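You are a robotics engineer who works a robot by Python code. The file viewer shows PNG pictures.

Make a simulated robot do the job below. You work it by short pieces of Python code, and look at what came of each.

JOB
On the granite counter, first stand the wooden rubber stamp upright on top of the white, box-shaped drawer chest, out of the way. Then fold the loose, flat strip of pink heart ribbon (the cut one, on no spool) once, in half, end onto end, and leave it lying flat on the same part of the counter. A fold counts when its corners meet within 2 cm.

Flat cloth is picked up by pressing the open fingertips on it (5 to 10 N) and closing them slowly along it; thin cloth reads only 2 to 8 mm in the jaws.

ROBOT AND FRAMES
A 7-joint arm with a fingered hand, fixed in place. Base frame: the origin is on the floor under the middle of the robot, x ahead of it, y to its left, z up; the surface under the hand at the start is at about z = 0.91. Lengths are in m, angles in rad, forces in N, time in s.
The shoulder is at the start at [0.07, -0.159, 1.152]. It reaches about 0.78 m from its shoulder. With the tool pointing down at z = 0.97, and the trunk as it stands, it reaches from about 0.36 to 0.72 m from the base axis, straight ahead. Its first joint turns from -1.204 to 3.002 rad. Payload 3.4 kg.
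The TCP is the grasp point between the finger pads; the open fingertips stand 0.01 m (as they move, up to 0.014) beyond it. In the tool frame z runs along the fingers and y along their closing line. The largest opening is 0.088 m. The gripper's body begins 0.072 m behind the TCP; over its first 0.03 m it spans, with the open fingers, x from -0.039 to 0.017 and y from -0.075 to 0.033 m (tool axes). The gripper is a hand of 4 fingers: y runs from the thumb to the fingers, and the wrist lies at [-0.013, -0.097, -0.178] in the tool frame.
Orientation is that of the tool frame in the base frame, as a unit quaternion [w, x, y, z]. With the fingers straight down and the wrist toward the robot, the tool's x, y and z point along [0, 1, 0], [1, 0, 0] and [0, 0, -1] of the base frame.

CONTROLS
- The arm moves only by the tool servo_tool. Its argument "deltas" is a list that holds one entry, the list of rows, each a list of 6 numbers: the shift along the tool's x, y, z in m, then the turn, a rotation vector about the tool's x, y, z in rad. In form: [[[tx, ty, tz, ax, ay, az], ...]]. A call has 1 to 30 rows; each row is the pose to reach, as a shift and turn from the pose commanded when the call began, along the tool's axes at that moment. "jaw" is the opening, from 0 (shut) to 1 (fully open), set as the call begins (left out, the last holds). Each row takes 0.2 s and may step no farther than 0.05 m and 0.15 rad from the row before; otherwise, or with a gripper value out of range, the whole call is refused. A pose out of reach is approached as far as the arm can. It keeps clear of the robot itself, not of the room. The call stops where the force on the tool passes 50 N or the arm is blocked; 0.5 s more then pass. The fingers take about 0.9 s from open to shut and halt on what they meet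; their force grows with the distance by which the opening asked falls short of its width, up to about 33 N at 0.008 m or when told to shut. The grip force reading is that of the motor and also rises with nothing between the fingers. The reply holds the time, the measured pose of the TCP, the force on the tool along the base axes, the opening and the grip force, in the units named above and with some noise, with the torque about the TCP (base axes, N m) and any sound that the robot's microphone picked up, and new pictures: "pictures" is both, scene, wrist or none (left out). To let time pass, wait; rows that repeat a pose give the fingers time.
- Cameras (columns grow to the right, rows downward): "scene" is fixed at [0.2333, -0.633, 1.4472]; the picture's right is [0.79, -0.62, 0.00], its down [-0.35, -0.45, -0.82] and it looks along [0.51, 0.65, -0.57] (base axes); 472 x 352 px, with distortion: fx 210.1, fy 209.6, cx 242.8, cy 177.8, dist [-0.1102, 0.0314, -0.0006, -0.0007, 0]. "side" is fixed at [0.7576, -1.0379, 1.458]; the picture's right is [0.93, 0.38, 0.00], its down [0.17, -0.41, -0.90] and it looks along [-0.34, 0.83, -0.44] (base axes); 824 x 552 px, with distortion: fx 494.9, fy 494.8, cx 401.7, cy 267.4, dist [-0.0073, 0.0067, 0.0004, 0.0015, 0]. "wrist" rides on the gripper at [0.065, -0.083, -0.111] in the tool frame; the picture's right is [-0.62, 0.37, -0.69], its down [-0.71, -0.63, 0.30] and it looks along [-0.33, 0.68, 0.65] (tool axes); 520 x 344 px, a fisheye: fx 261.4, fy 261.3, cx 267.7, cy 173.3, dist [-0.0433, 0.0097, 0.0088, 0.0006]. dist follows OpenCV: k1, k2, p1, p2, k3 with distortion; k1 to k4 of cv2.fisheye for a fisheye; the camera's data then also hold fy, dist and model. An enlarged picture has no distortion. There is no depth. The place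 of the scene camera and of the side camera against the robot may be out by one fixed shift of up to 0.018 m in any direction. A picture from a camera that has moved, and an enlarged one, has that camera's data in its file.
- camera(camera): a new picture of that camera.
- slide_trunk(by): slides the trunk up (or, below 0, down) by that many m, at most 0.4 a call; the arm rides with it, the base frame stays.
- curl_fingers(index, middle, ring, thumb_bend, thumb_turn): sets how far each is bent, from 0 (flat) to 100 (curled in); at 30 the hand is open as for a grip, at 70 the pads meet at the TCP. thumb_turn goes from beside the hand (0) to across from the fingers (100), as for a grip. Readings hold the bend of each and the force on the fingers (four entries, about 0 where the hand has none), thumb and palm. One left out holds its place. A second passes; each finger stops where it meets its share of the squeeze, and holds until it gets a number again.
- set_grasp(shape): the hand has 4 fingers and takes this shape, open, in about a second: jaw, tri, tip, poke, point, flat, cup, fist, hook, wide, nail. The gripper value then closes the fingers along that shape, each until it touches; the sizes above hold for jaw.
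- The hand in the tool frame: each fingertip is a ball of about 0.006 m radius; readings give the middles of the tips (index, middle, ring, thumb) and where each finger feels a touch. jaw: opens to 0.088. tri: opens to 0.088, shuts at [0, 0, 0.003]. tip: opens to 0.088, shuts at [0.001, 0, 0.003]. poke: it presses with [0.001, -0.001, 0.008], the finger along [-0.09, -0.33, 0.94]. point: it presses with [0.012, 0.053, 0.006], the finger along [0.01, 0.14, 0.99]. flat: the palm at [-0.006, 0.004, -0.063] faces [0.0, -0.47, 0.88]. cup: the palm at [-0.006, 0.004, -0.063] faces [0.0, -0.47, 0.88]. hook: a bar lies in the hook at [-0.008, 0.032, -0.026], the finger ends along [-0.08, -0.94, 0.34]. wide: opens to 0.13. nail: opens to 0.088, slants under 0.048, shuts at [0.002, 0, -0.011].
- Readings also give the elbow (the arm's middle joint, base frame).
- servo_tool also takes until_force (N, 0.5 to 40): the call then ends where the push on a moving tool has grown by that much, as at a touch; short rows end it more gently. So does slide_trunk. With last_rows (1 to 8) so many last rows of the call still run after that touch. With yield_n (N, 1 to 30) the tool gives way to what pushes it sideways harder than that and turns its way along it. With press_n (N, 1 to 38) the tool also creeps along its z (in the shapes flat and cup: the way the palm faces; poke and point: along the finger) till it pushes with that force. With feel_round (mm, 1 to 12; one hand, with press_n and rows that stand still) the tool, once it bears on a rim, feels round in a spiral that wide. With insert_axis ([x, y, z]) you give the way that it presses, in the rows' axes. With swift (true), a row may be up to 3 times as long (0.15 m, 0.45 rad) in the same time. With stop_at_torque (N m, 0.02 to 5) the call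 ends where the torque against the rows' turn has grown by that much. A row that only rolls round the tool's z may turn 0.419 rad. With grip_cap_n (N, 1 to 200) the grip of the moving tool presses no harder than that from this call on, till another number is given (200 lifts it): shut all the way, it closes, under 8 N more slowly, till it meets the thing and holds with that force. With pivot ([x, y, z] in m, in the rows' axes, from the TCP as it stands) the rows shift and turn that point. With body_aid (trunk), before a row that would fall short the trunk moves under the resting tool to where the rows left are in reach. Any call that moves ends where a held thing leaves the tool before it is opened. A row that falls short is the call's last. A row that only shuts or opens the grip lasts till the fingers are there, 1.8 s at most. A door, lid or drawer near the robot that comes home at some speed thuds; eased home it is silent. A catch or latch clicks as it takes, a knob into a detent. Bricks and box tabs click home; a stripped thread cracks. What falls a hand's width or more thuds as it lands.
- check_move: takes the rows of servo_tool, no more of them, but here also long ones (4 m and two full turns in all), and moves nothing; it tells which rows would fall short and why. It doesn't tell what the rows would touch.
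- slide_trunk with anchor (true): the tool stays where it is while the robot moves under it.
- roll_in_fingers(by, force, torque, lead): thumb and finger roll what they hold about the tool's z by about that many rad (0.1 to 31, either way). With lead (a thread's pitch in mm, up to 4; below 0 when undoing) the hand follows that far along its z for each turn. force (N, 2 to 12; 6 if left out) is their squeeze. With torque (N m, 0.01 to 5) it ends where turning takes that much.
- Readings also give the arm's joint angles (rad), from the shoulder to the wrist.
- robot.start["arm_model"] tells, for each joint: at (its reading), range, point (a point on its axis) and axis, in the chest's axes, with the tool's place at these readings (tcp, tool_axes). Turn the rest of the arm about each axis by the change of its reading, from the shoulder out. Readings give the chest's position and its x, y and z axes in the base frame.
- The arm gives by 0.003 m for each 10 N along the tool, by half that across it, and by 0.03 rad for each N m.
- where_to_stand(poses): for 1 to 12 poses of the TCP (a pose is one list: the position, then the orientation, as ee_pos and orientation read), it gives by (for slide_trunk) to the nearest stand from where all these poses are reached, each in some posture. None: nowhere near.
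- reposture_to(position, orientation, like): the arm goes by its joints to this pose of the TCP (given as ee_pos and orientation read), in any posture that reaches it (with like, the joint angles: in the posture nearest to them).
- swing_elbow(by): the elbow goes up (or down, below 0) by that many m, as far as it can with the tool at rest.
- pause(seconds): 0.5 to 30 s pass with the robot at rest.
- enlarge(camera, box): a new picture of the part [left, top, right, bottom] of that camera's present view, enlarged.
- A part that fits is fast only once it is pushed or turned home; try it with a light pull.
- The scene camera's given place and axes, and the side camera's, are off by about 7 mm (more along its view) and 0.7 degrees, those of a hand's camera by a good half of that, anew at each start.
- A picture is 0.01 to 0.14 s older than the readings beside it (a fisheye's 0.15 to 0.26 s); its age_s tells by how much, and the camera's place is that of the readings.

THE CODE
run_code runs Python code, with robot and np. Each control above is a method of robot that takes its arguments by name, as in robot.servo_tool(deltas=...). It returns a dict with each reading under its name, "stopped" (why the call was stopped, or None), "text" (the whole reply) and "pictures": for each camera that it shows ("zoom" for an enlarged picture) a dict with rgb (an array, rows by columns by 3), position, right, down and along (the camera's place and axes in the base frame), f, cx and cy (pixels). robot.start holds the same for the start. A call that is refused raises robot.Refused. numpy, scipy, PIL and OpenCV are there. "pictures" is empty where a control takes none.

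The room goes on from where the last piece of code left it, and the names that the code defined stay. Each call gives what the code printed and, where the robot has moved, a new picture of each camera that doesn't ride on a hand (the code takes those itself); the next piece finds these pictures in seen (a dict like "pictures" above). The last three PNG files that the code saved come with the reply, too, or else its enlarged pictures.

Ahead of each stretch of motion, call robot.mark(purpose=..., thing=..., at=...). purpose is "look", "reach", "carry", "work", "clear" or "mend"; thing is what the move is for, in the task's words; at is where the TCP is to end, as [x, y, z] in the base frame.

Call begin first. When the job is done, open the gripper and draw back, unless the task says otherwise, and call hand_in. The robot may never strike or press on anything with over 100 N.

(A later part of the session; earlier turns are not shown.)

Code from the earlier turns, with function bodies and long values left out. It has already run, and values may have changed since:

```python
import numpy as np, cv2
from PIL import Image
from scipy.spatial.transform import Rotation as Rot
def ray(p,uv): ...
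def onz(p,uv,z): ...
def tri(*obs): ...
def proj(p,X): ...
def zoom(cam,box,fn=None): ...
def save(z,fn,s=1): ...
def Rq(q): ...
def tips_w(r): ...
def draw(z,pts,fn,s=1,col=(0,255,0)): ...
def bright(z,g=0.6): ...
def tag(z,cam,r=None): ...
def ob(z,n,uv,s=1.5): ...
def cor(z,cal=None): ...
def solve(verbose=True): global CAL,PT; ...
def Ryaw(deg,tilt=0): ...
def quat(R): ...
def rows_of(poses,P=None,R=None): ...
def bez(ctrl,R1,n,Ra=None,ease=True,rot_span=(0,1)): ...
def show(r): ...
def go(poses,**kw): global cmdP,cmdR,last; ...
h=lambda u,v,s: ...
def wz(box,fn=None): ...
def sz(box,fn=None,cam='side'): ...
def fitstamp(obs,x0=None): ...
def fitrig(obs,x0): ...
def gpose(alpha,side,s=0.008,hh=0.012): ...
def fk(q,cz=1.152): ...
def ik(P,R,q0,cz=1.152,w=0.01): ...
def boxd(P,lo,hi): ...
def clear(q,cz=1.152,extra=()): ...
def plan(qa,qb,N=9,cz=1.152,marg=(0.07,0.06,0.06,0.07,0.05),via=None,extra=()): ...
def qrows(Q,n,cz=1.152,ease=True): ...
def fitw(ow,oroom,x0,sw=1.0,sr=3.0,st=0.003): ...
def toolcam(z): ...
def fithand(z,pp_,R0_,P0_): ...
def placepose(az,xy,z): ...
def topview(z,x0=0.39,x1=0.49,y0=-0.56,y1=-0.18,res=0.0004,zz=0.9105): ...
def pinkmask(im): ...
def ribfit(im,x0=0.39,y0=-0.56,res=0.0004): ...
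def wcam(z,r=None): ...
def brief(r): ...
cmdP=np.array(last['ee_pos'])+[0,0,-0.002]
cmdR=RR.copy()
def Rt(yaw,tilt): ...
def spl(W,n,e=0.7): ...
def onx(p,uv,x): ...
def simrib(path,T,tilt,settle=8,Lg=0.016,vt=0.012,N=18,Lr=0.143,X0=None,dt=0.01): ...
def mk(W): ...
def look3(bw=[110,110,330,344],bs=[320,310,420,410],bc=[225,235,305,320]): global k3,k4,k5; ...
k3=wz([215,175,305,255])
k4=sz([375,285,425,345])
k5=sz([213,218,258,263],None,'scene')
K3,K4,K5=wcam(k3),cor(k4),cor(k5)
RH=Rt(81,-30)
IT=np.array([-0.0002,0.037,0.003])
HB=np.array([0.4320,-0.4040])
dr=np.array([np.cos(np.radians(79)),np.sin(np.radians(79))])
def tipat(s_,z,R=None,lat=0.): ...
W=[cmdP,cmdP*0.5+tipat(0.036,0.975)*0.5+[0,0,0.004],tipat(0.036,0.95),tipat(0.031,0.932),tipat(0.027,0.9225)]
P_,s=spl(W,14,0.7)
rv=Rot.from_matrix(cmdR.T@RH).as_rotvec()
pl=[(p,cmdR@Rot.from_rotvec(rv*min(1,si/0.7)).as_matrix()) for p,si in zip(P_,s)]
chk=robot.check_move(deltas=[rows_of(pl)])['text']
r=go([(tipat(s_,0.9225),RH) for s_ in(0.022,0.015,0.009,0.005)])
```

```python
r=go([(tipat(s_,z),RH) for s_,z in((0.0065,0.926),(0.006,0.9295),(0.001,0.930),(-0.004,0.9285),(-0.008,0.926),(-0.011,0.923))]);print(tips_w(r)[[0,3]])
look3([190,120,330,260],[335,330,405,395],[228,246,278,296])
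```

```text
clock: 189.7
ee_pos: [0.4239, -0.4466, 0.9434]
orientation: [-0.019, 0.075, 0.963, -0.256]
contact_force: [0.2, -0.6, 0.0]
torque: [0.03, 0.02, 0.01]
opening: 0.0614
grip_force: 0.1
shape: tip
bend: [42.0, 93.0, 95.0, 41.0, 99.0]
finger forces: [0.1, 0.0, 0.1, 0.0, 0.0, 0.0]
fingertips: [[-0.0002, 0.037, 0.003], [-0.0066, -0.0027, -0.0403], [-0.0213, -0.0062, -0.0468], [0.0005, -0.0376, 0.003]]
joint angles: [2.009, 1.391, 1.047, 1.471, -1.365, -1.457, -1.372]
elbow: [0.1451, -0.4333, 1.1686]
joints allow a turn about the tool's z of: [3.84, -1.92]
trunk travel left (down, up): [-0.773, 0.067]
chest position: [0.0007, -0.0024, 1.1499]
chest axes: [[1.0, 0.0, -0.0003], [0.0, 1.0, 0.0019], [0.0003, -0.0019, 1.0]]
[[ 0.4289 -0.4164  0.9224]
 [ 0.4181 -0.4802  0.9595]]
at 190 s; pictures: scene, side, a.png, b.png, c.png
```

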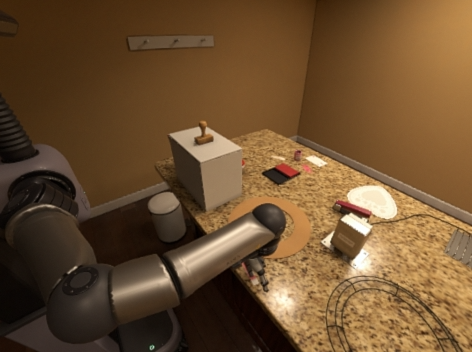

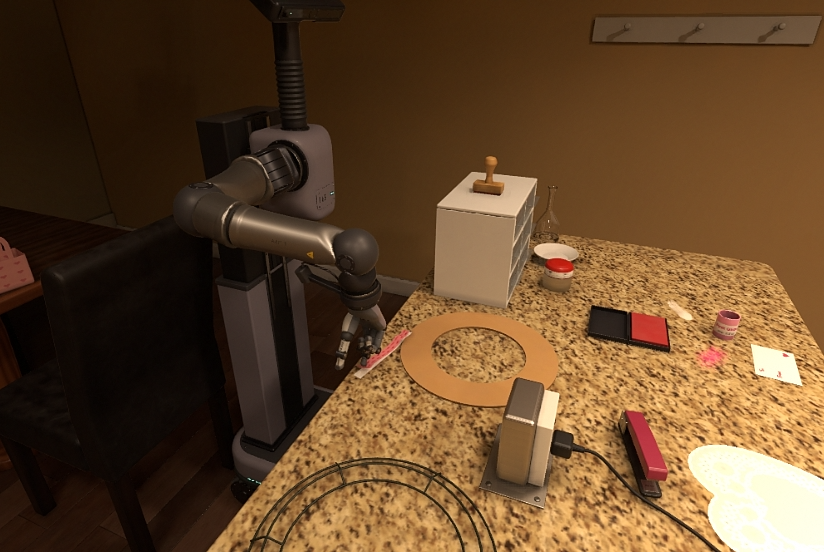

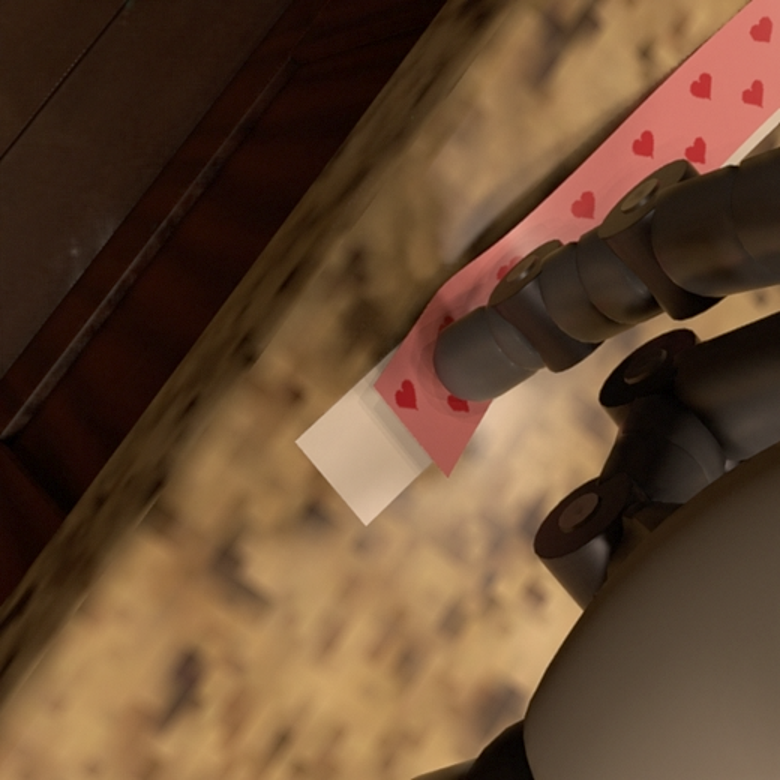

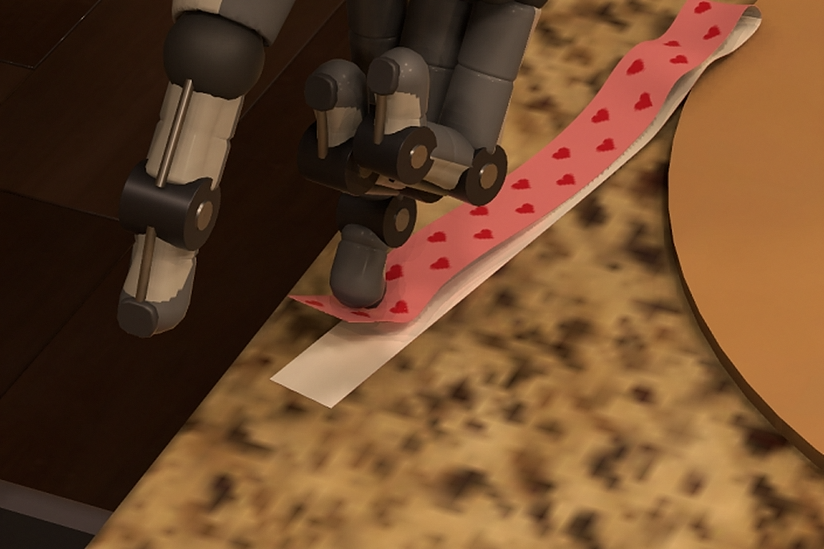

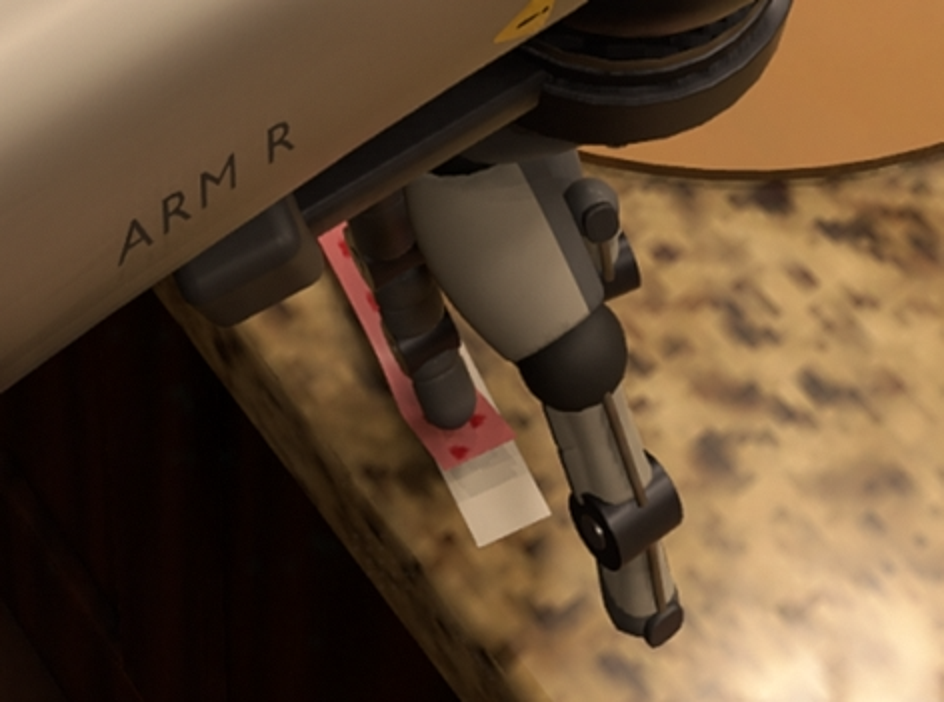

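```python
r=go([(tipat(-0.0115-0.0003*i,z),RH) for i,z in enumerate((0.9215,0.920,0.919,0.918,0.917,0.916,0.915,0.914,0.913))],until_force=3);print(tips_w(r)[[0,3]])
look3([190,120,330,260],[335,330,405,395],[228,246,278,296])
```

```text
clock: 191.6
ee_pos: [0.4253, -0.4487, 0.9394]
orientation: [-0.018, 0.076, 0.964, -0.255]
contact_force: [0.9, 0.1, 1.0]
torque: [-0.03, 0.01, 0.0]
opening: 0.0611
grip_force: 0.1
shape: tip
bend: [42.0, 93.0, 95.0, 41.0, 99.0]
finger forces: [0.0, 0.0, 0.0, 0.0, 0.1, 0.0]
fingertips: [[-0.0003, 0.036, 0.0033], [-0.0066, -0.0027, -0.0403], [-0.0213, -0.0062, -0.0468], [0.0005, -0.0376, 0.003]]
joint angles: [2.0, 1.386, 1.038, 1.457, -1.358, -1.442, -1.384]
elbow: [0.1461, -0.4284, 1.1664]
joints allow a turn about the tool's z of: [3.84, -1.92]
trunk travel left (down, up): [-0.773, 0.067]
chest position: [0.0006, -0.0024, 1.1498]
chest axes: [[1.0, 0.0, -0.0003], [0.0, 1.0, 0.0019], [0.0003, -0.0019, 1.0]]
stopped in row 7: the force on the tool changed by as much as was asked; the commanded pose now lies on the row's line, as far along as the tool got
[[ 0.4303 -0.4195  0.9187]
 [ 0.4194 -0.4824  0.9554]]
at 192 s; pictures: scene, side, a.png, b.png, c.png
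```

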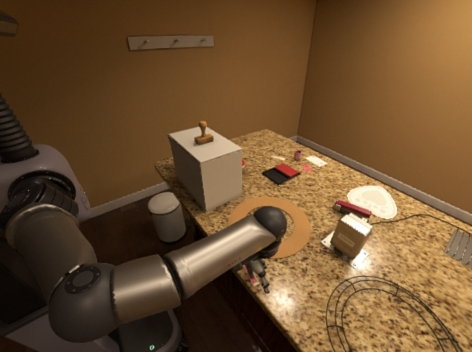

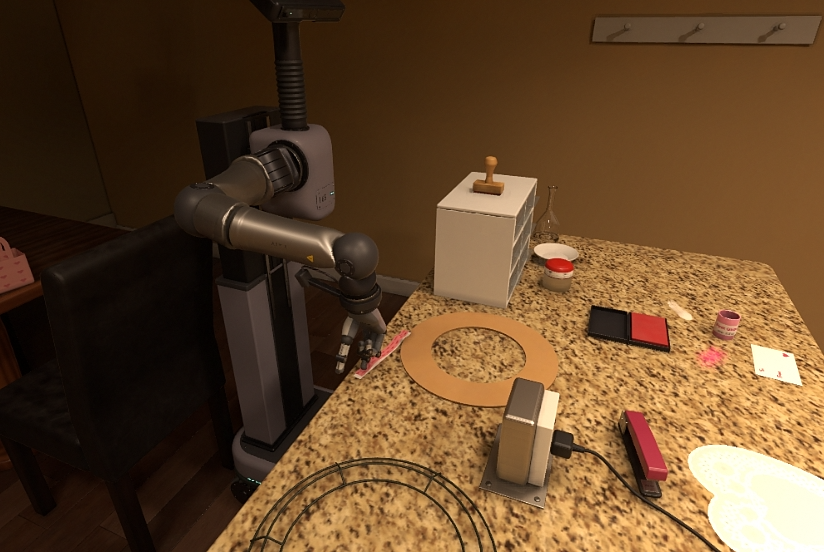

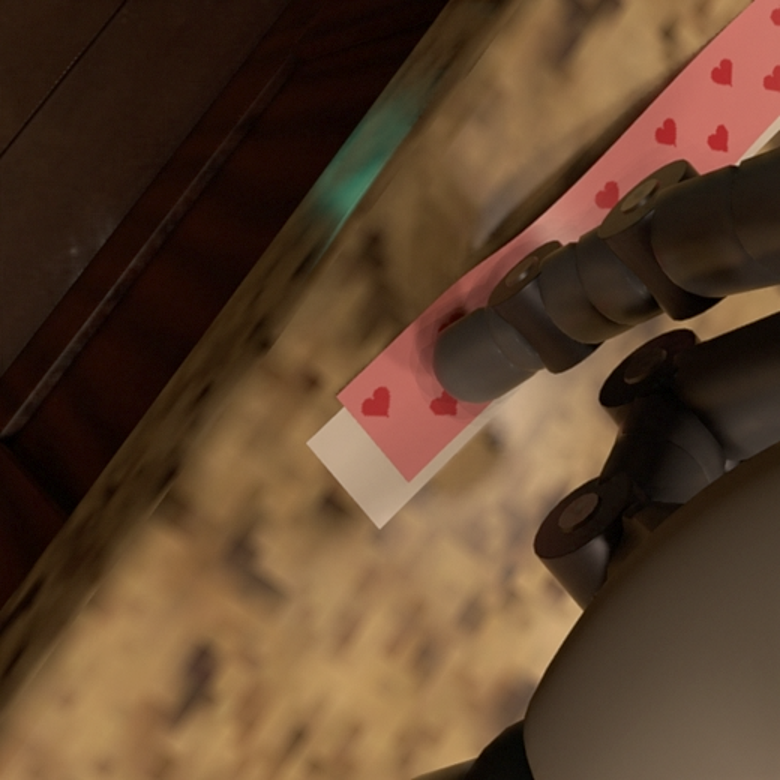

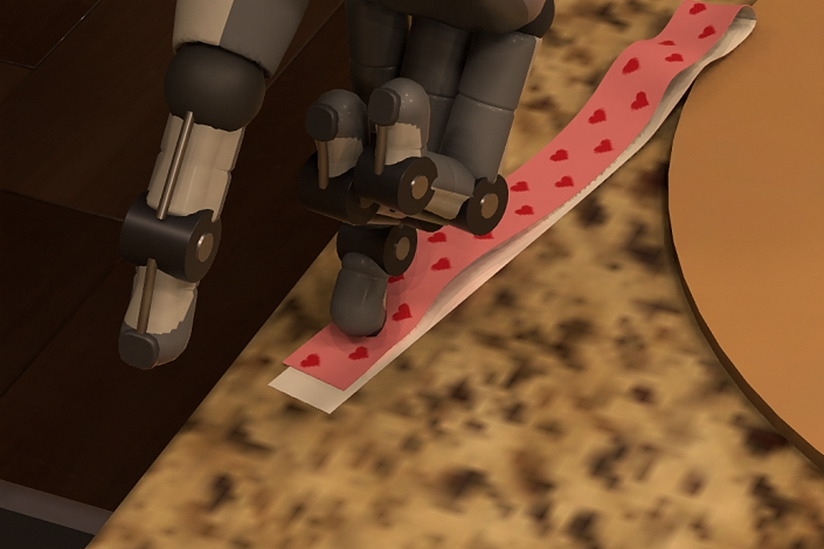

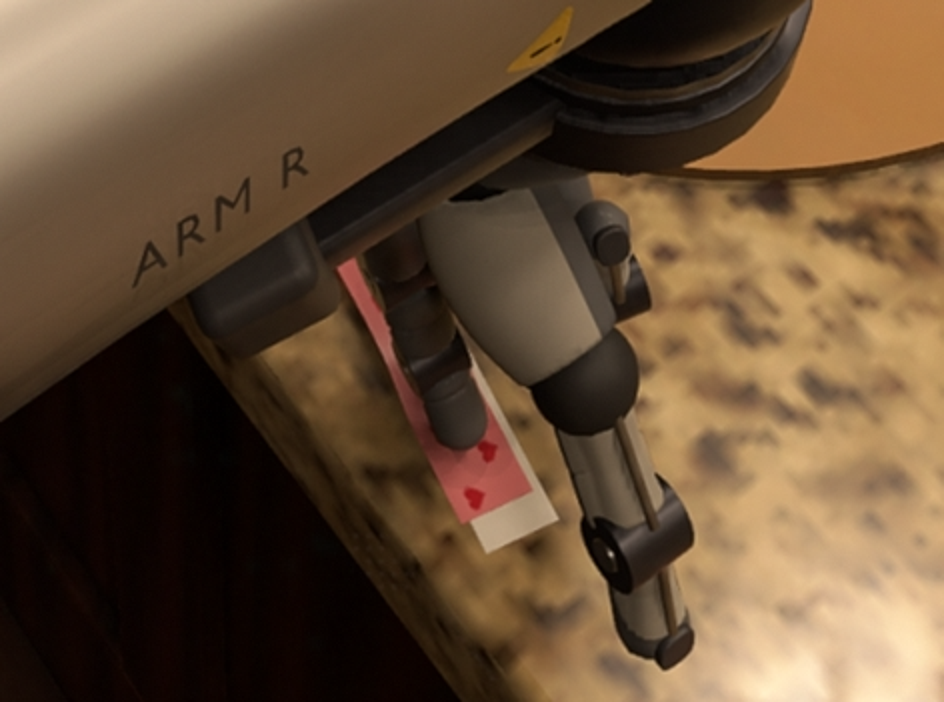

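```python
robot.mark(purpose='mend',thing='pink heart ribbon',at=(cmdP+[0.009,-0.072,0]).tolist())
P0=cmdP.copy();Rk=cmdR.copy()
r=go([(P0+np.array([0.0018*f,-0.010*f,-0.0008]),Rk) for f in(0.15,0.45,0.8,1.0)]);print(tips_w(r)[[0,3]])
look3([190,120,330,260],[330,325,415,400],[225,240,285,300])
```

```text
clock: 193.1
ee_pos: [0.4267, -0.4575, 0.9375]
orientation: [-0.017, 0.074, 0.964, -0.255]
contact_force: [-0.7, 0.2, 2.3]
torque: [0.05, -0.01, 0.01]
opening: 0.0644
grip_force: 0.1
shape: tip
bend: [42.0, 93.0, 95.0, 40.0, 100.0]
finger forces: [0.5, 0.0, 0.1, 0.1, 0.1, 0.0]
fingertips: [[-0.0001, 0.0363, 0.004], [-0.0066, -0.0027, -0.0403], [-0.0213, -0.0062, -0.0468], [0.0005, -0.0376, 0.003]]
touch: [[0.0023, 0.0398, 0.0099], -, -, -]
joint angles: [1.995, 1.372, 1.035, 1.41, -1.344, -1.442, -1.422]
elbow: [0.1465, -0.4268, 1.1702]
joints allow a turn about the tool's z of: [3.84, -1.92]
trunk travel left (down, up): [-0.773, 0.067]
chest position: [0.0011, -0.0014, 1.151]
chest axes: [[1.0, 0.0, 0.0], [0.0, 1.0, 0.0015], [0.0, -0.0015, 1.0]]
[[ 0.4314 -0.4283  0.9161]
 [ 0.421  -0.4912  0.9535]]
at 193 s; pictures: scene, side, a.png, b.png, c.png
```

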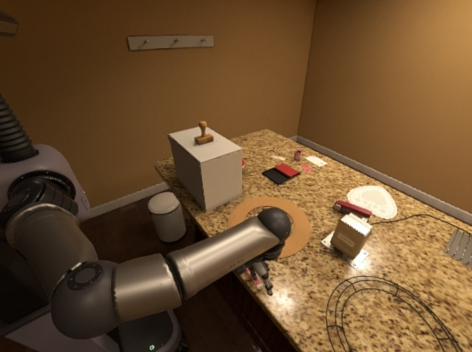

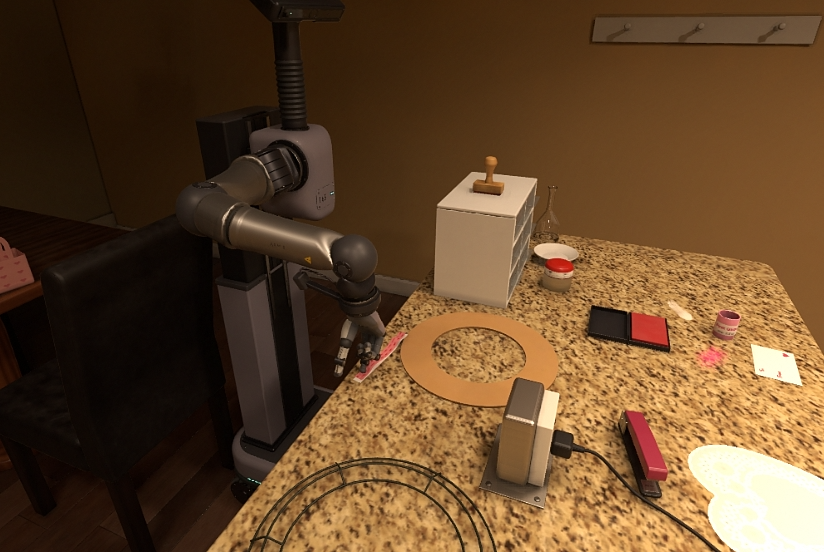

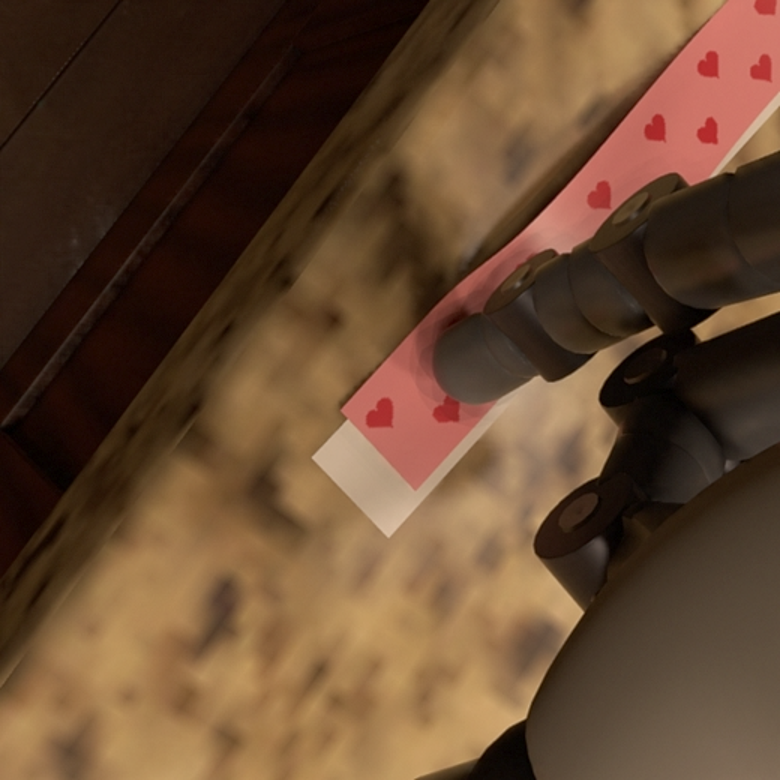

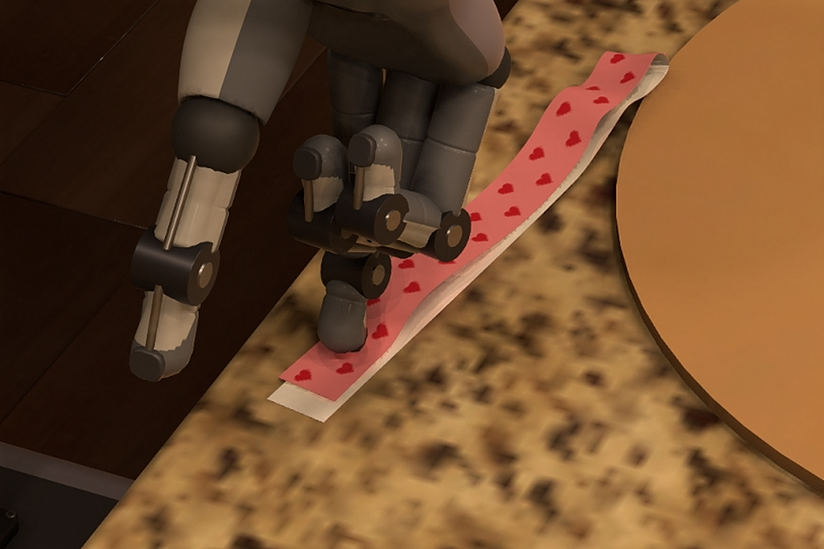

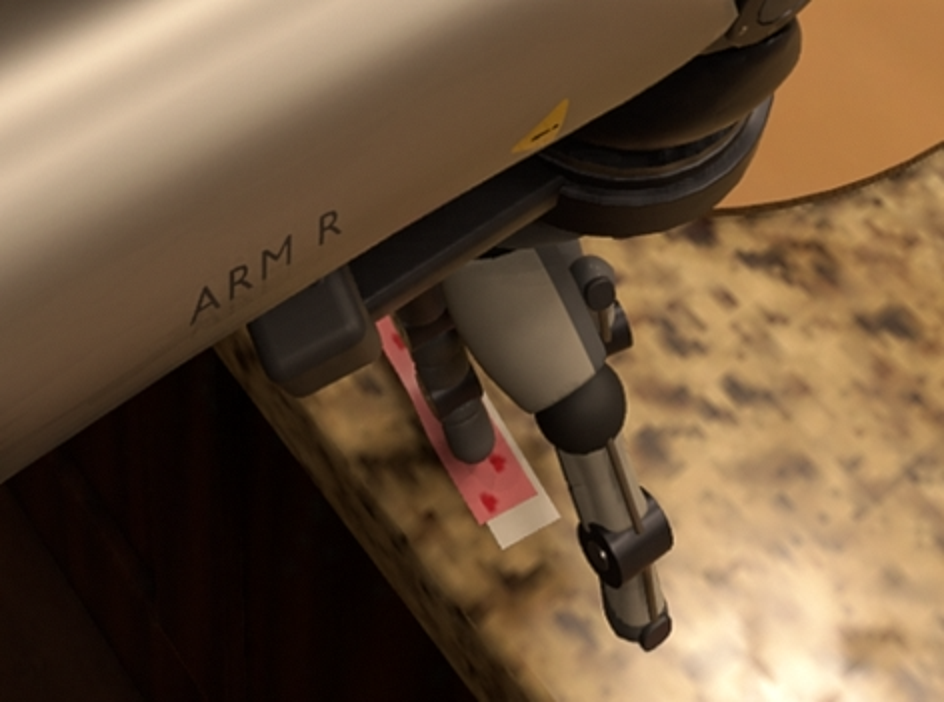

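```python
P0=cmdP.copy()
r=go(bez([P0,P0+[0.007,-0.025,0],P0+[0.0095,-0.052,0]],Rk,10));print(tips_w(r)[[0,3]])
look3([190,100,350,260],[320,335,415,415],[230,245,300,315])
```

```text
clock: 195.6
ee_pos: [0.4354, -0.5101, 0.9381]
orientation: [-0.018, 0.074, 0.964, -0.255]
contact_force: [-0.6, 0.1, 0.5]
torque: [0.05, 0.0, -0.02]
opening: 0.063
grip_force: 0.0
shape: tip
bend: [41.0, 93.0, 95.0, 40.0, 100.0]
finger forces: [0.0, 0.0, 0.0, 0.0, 0.0, 0.1]
fingertips: [[0.0003, 0.0371, 0.0029], [-0.0066, -0.0027, -0.0403], [-0.0213, -0.0062, -0.0468], [0.0005, -0.0376, 0.003]]
joint angles: [1.953, 1.292, 1.014, 1.133, -1.271, -1.449, -1.63]
elbow: [0.1665, -0.4222, 1.1741]
joints allow a turn about the tool's z of: [4.189, -1.571]
trunk travel left (down, up): [-0.773, 0.067]
chest position: [0.0015, -0.0018, 1.151]
chest axes: [[1.0, 0.0, -0.0003], [0.0, 1.0, 0.0018], [0.0003, -0.0018, 1.0]]
[[ 0.4398 -0.4796  0.9172]
 [ 0.4297 -0.5438  0.9541]]
at 196 s; pictures: scene, side, a.png, b.png, c.png
```

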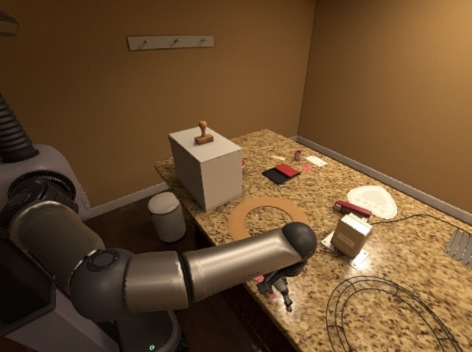

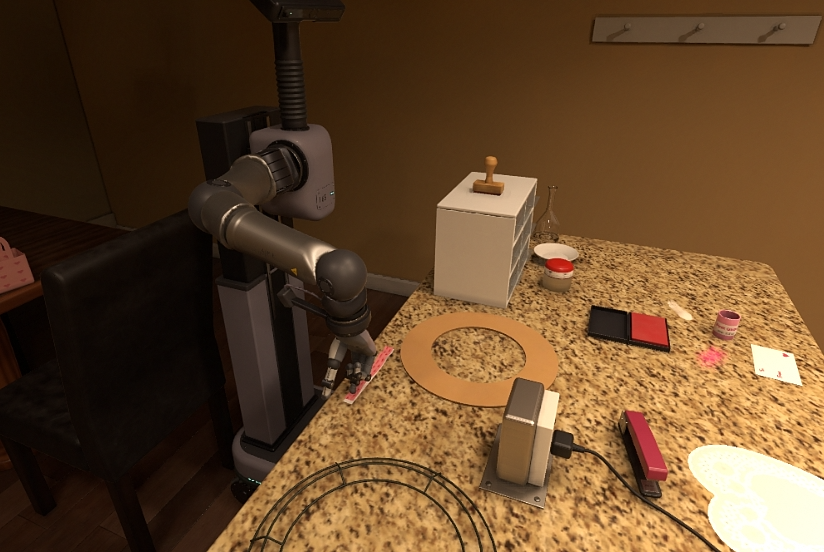

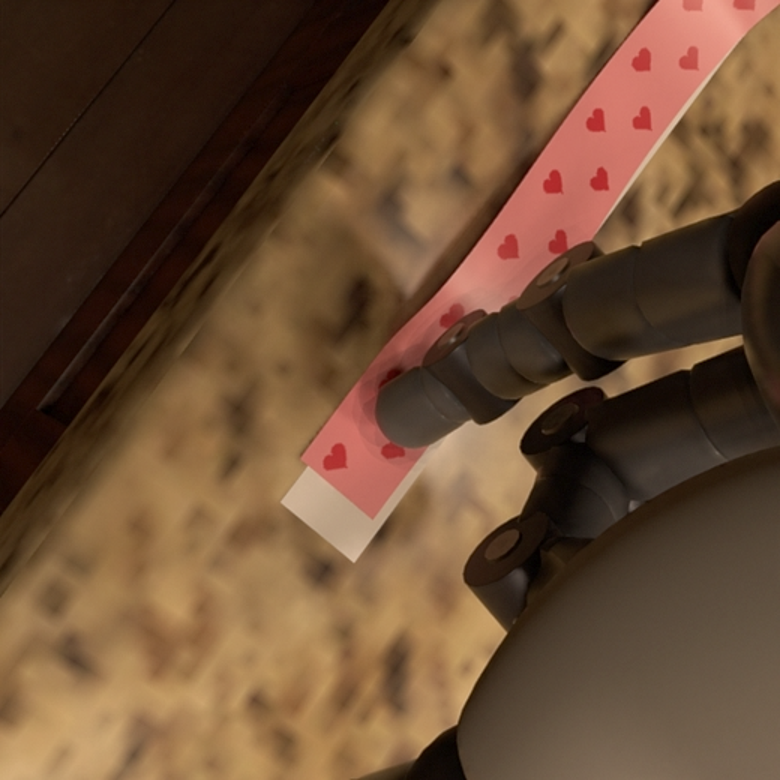

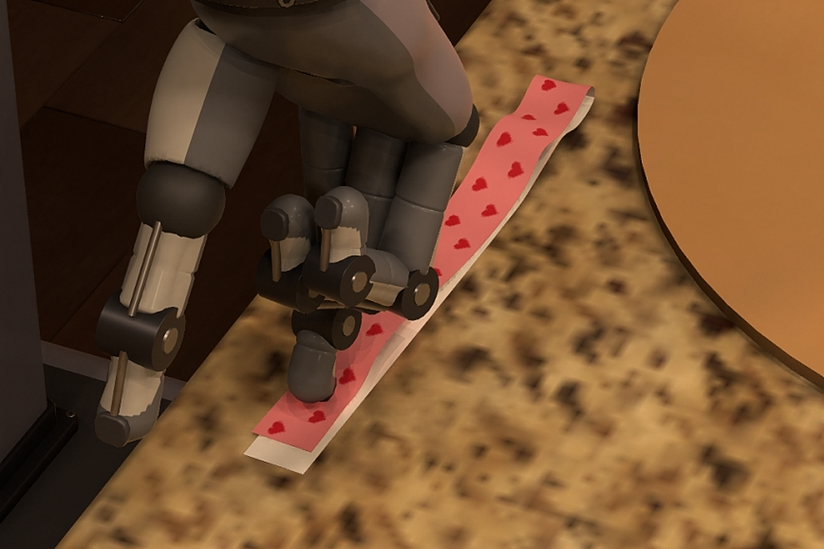

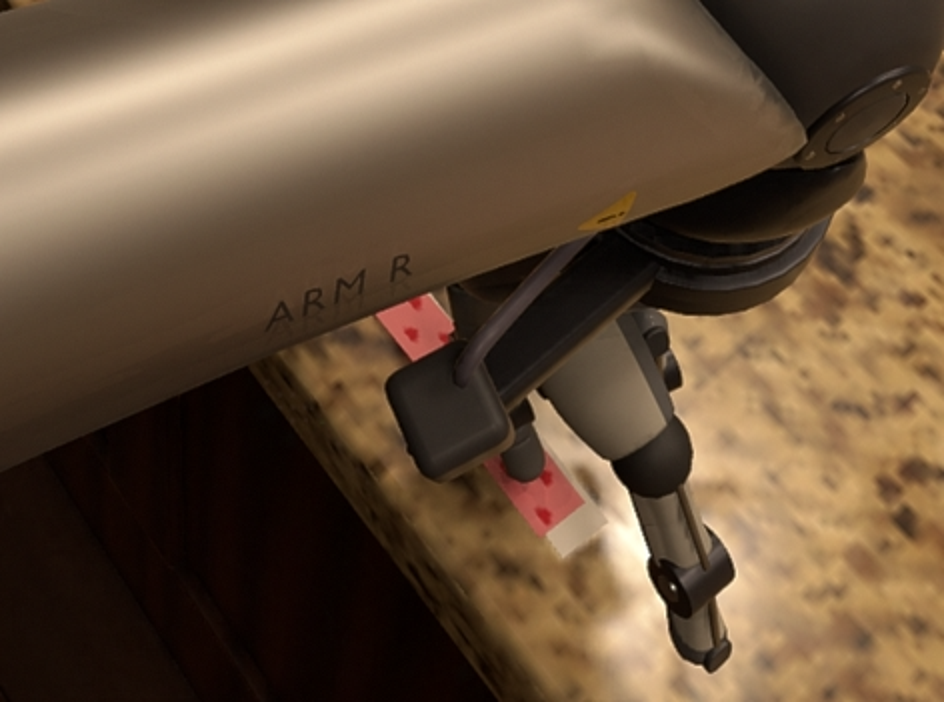

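```python
P0=cmdP.copy()
robot.mark(purpose='clear',thing='pink heart ribbon',at=(P0+[0,0.02,0.05]).tolist())
r=go(bez([P0,P0+[0,0,0.03],P0+[0,0.02,0.05]],Rk,8))
r=robot.pause(seconds=1.5);last=r
look3([170,130,330,290],[325,335,410,410],[230,245,300,315])
```

```text
clock: 197.8
ee_pos: [0.4361, -0.4899, 0.9865]
orientation: [-0.018, 0.075, 0.963, -0.257]
contact_force: [-0.3, 0.7, 0.1]
torque: [-0.01, 0.04, 0.03]
opening: 0.0633
grip_force: 0.0
shape: tip
bend: [41.0, 93.0, 95.0, 40.0, 100.0]
finger forces: [0.0, 0.1, 0.0, 0.0, 0.0, 0.0]
fingertips: [[0.0003, 0.0371, 0.0029], [-0.0066, -0.0027, -0.0403], [-0.0213, -0.0062, -0.0468], [0.0005, -0.0376, 0.003]]
joint angles: [2.082, 1.306, 1.031, 1.222, -1.311, -1.566, -1.534]
elbow: [0.164, -0.4192, 1.1867]
joints allow a turn about the tool's z of: [4.189, -1.571]
trunk travel left (down, up): [-0.773, 0.067]
chest position: [0.0002, -0.003, 1.1491]
chest axes: [[1.0, 0.0, -0.0004], [0.0, 1.0, 0.002], [0.0004, -0.002, 1.0]]
at 199 s; pictures: scene, side, a.png, b.png, c.png
```

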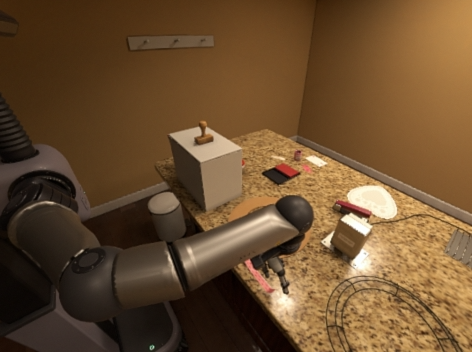

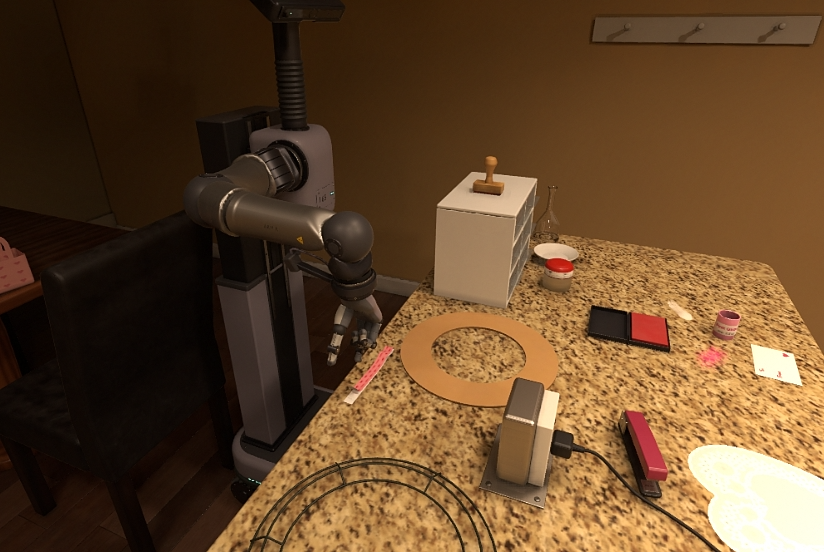

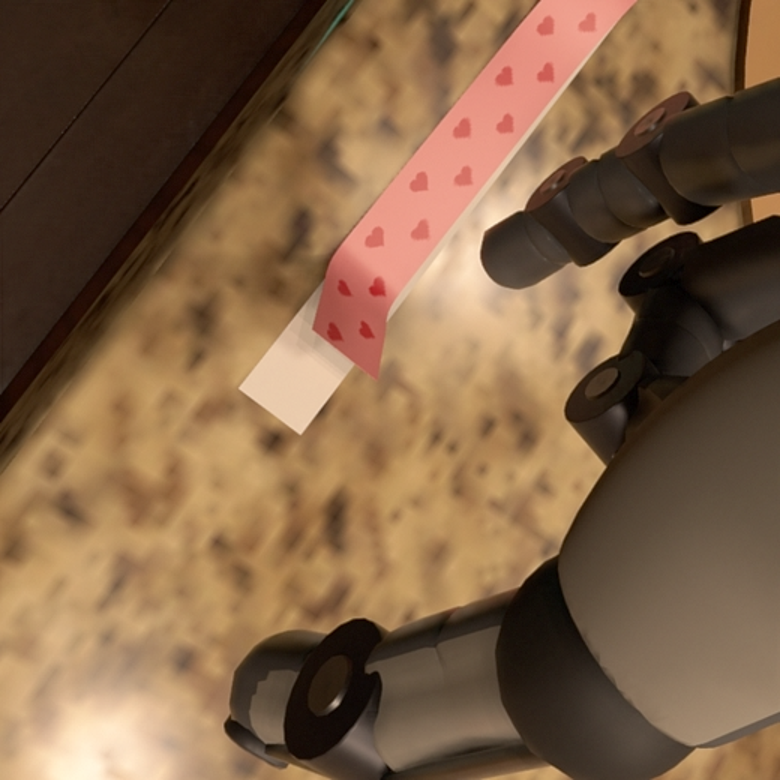

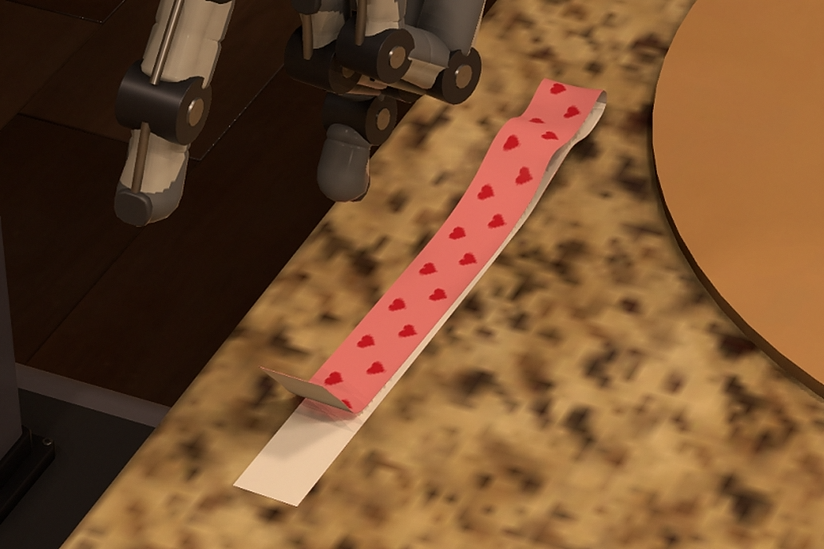

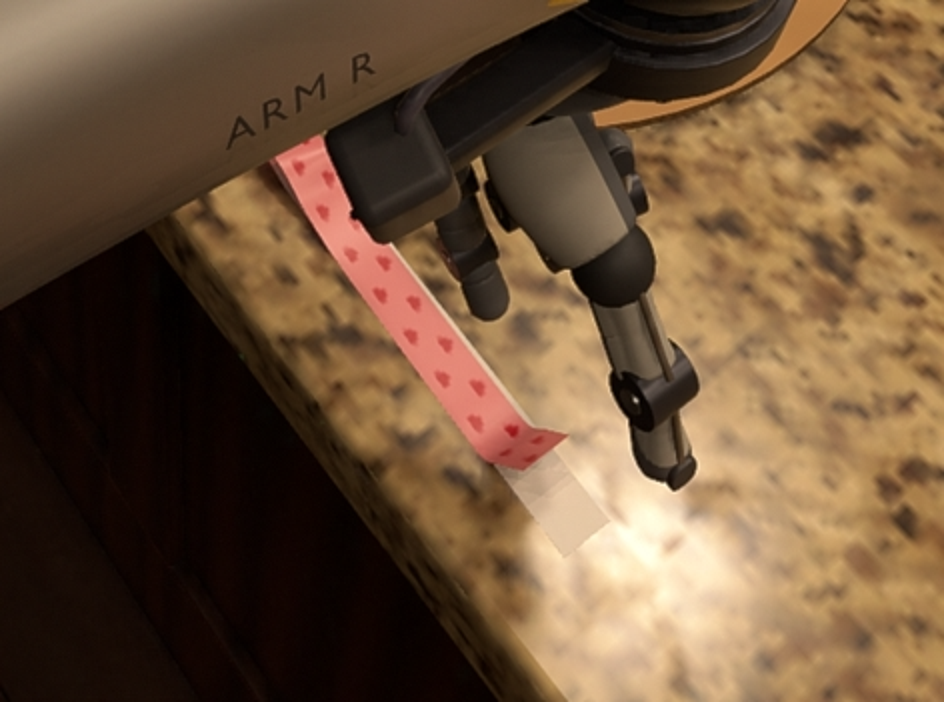

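```python
K3,K4,K5=wcam(k3),cor(k4),cor(k5)
for n,pw,ps_,pc in[('low end in',(239,389),(234,485),(565,557)),('low end out',(301,434),(297,506),(609,521)),('tip in',(313,329),(261,367),(524,469)),('tip out',(378,379),(326,387),(568,435)),('base in',(331,262),(303,397),(484,457)),('base out',(388,305),(361,412),(530,428))]:
    print(n,tri((K4,ps_),(K5,h(*pc,2))),tri((K4,ps_),(K3,h(*pw,1.5))))
m1=wz([235,70,345,180]);save(bright(m1,0.8),'a.png',2)
m2=sz([365,338,405,378]);save(m2,'b.png')
m3=wz([195,170,275,250]);save(bright(m3,0.8),'c.png',2)
```

```text
low end in (array([ 0.4336, -0.5014,  0.9098]), [0.0002, 0.0002]) (array([ 0.4342, -0.5037,  0.9115]), [0.0005, 0.0005])
low end out (array([ 0.4492, -0.5019,  0.9096]), [0.0002, 0.0002]) (array([ 0.4499, -0.5043,  0.9114]), [0.0005, 0.0005])
tip in (array([ 0.4325, -0.4847,  0.9292]), [0.0003, 0.0003]) (array([ 0.4329, -0.487 ,  0.9306]), [0.0006, 0.0006])
tip out (array([ 0.4483, -0.4849,  0.9286]), [0.0, 0.0]) (array([ 0.449 , -0.4874,  0.9304]), [0.0007, 0.0007])
base in (array([ 0.434 , -0.4699,  0.9097]), [0.0001, 0.0001]) (array([ 0.4346, -0.4733,  0.9118]), [0.0012, 0.0012])
base out (array([ 0.4491, -0.4718,  0.9113]), [0.0005, 0.0005]) (array([ 0.4493, -0.4735,  0.9124]), [0.0011, 0.0011])
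at 199 s; pictures: a.png, b.png, c.png
```

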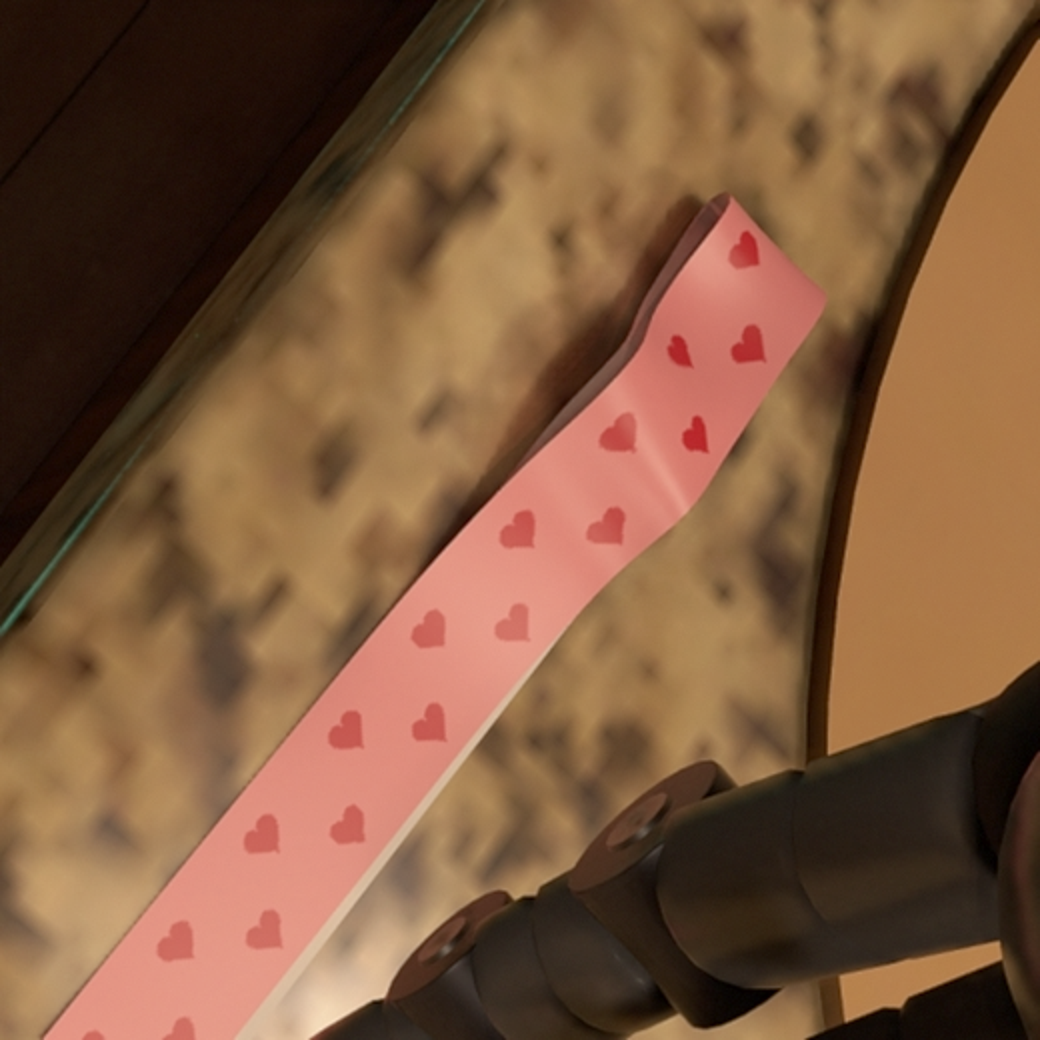

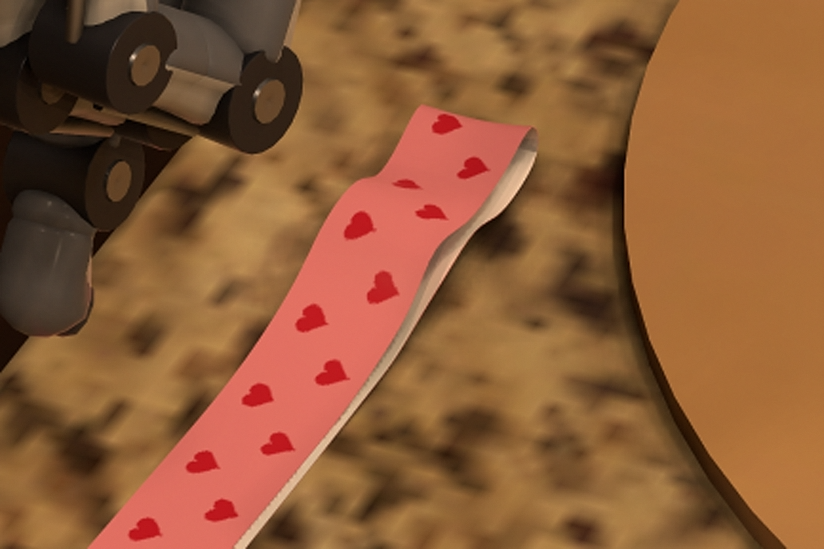

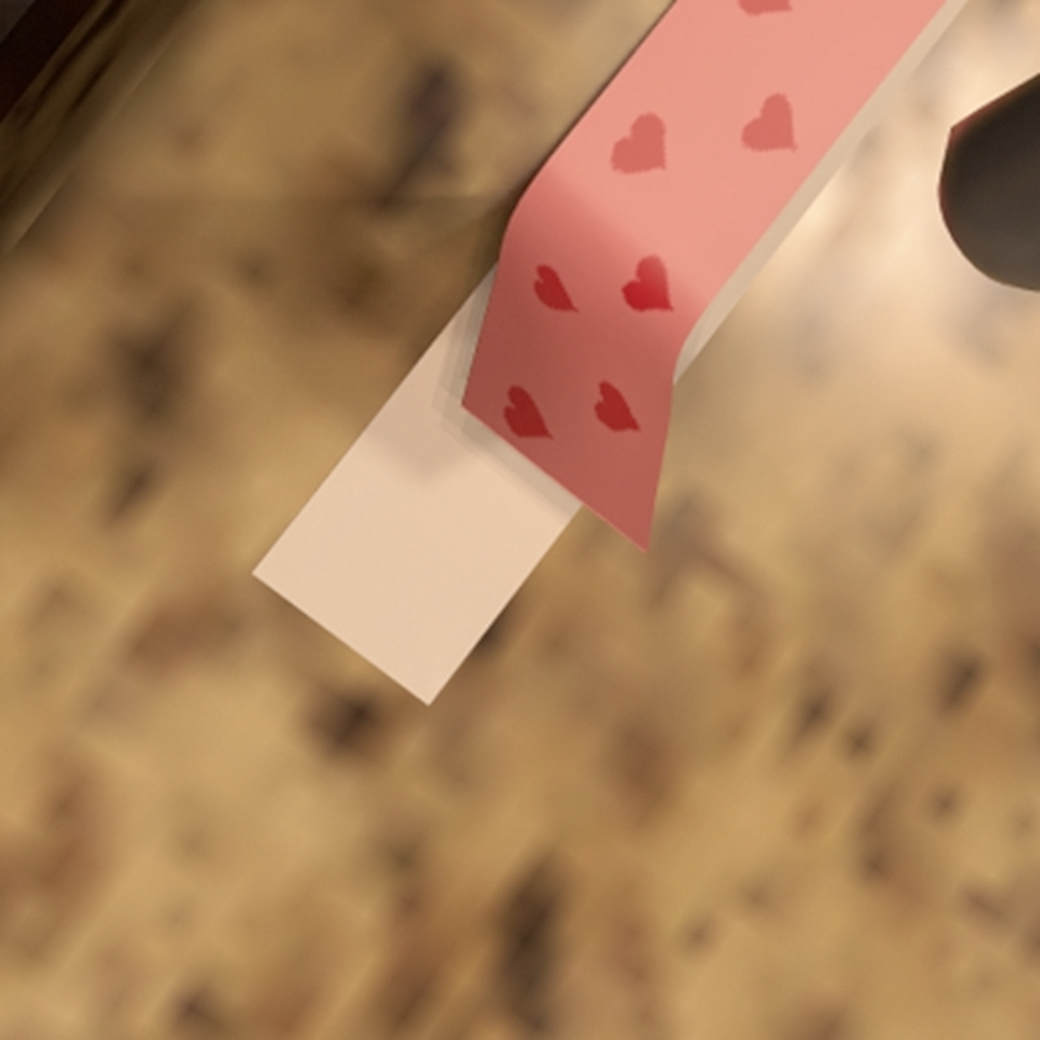

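```python
robot.mark(purpose='mend',thing='pink heart ribbon',at=[0.441,-0.471,0.92])
r=robot.curl_fingers(index=61,thumb_bend=61);last=r;print({k:r.get(k) for k in('bend','fingertips','opening','shape','stopped')})
def Rl_(yaw,tilt,lean): return Rot.from_euler('y',-lean,degrees=True).as_matrix()@Rt(yaw,tilt)
for lean in(0,8,15,20):
    R=Rl_(90,0,lean);P=np.array([0.441,-0.471,0.92])
    q,e=ik(P,R,np.array(last['joint angles']),1.149,0.003)
    print(lean,q.round(2),round(e,4),robot.check_move(deltas=[rows_of([(P+[0,0.008,0.03],R),(P,R)])])['text'])
```

```text
{'bend': [58.0, 93.0, 95.0, 58.0, 99.0], 'fingertips': [[0.0061, 0.0196, 0.0023], [-0.0066, -0.0027, -0.0403], [-0.0213, -0.0062, -0.0468], [0.0035, -0.0176, 0.0031]], 'opening': 0.0218, 'shape': 'fingers', 'stopped': None}
0 [ 1.59  1.12  1.23  0.61 -0.74 -1.73 -2.11] 0.0001 every row is in reach
fingertips at the last pose, as now bent (base frame): [[0.435, -0.452, 0.916], [0.448, -0.473, 0.959], [0.462, -0.476, 0.966], [0.438, -0.488, 0.916]]
8 [ 1.68  1.26  1.15  0.84 -0.7  -1.57 -2.14] 0.0 every row is in reach
fingertips at the last pose, as now bent (base frame): [[0.436, -0.452, 0.915], [0.443, -0.473, 0.959], [0.455, -0.476, 0.968], [0.439, -0.488, 0.915]]
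15 [ 1.75  1.36  1.1   0.97 -0.68 -1.46 -2.19] 0.0 every row is in reach
fingertips at the last pose, as now bent (base frame): [[0.436, -0.452, 0.914], [0.438, -0.473, 0.959], [0.449, -0.476, 0.969], [0.439, -0.488, 0.915]]
20 [ 1.81  1.42  1.06  1.05 -0.66 -1.38 -2.24] 0.0 every row is in reach
fingertips at the last pose, as now bent (base frame): [[0.437, -0.452, 0.914], [0.434, -0.473, 0.959], [0.445, -0.476, 0.97], [0.439, -0.488, 0.915]]
at 201 s; pictures: scene, side
```

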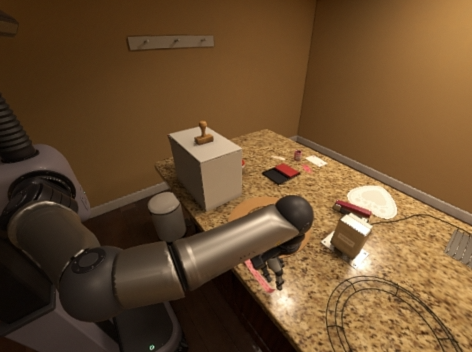

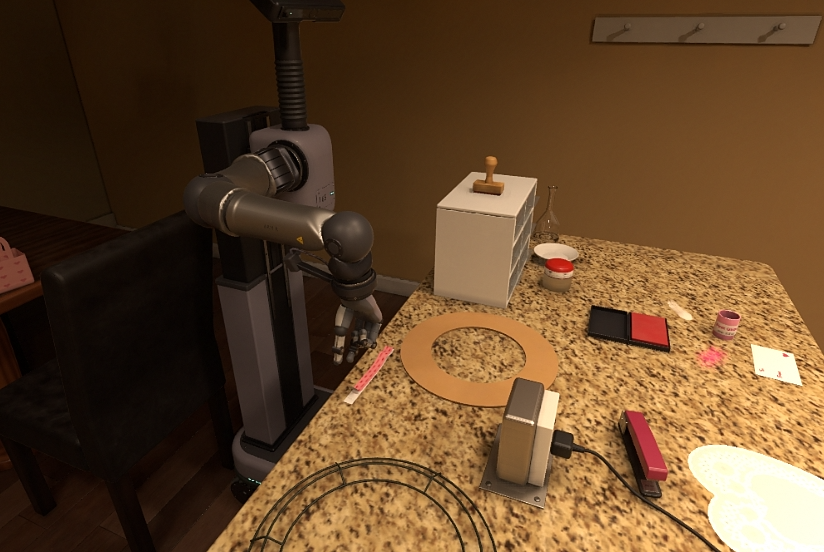

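```python
cmdP=np.array(last['ee_pos']);cmdR=Rq(last['orientation'])
RA=Rl_(86,0,10);TT=np.array([0.0035,-0.0165,0.003])
def thumbat(y,z,x=0.4408): return np.array([x,y,z])-RA@TT
pl=bez([cmdP,(cmdP+thumbat(-0.476,0.975))/2,thumbat(-0.476,0.96),thumbat(-0.477,0.9395)],RA,10,rot_span=(0,0.8))
chk=robot.check_move(deltas=[rows_of(pl)])['text'];print(chk)
if chk.startswith('every row'):
    r=go(pl);print(tips_w(r)[[0,3]])
    look3([170,170,320,320],[325,355,395,420],[240,260,295,315])
```

```text
every row is in reach
fingertips at the last pose, as now bent (base frame): [[0.442, -0.442, 0.94], [0.445, -0.464, 0.985], [0.458, -0.468, 0.994], [0.442, -0.478, 0.94]]
clock: 203.3
ee_pos: [0.4443, -0.4617, 0.9452]
orientation: [0.089, 0.039, 0.995, 0.003]
contact_force: [0.2, 0.2, -0.4]
torque: [0.01, 0.02, 0.04]
opening: 0.0181
grip_force: 0.0
shape: fingers
bend: [61.0, 93.0, 95.0, 59.0, 99.0]
finger forces: [0.0, 0.0, 0.0, 0.1, 0.0, 0.0]
fingertips: [[0.0048, 0.0164, 0.0028], [-0.0066, -0.0027, -0.0403], [-0.0213, -0.0062, -0.0468], [0.0028, -0.0176, 0.0016]]
joint angles: [1.859, 1.34, 1.063, 1.002, -0.716, -1.492, -2.005]
elbow: [0.1591, -0.4281, 1.1636]
joints allow a turn about the tool's z of: [4.538, -1.222]
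trunk travel left (down, up): [-0.773, 0.067]
chest position: [0.0002, -0.0031, 1.1491]
chest axes: [[1.0, 0.0, -0.0003], [0.0, 1.0, 0.0021], [0.0003, -0.0021, 1.0]]
[[ 0.4414 -0.445   0.9418]
 [ 0.4405 -0.479   0.9429]]
at 203 s; pictures: scene, side, a.png, b.png, c.png
```

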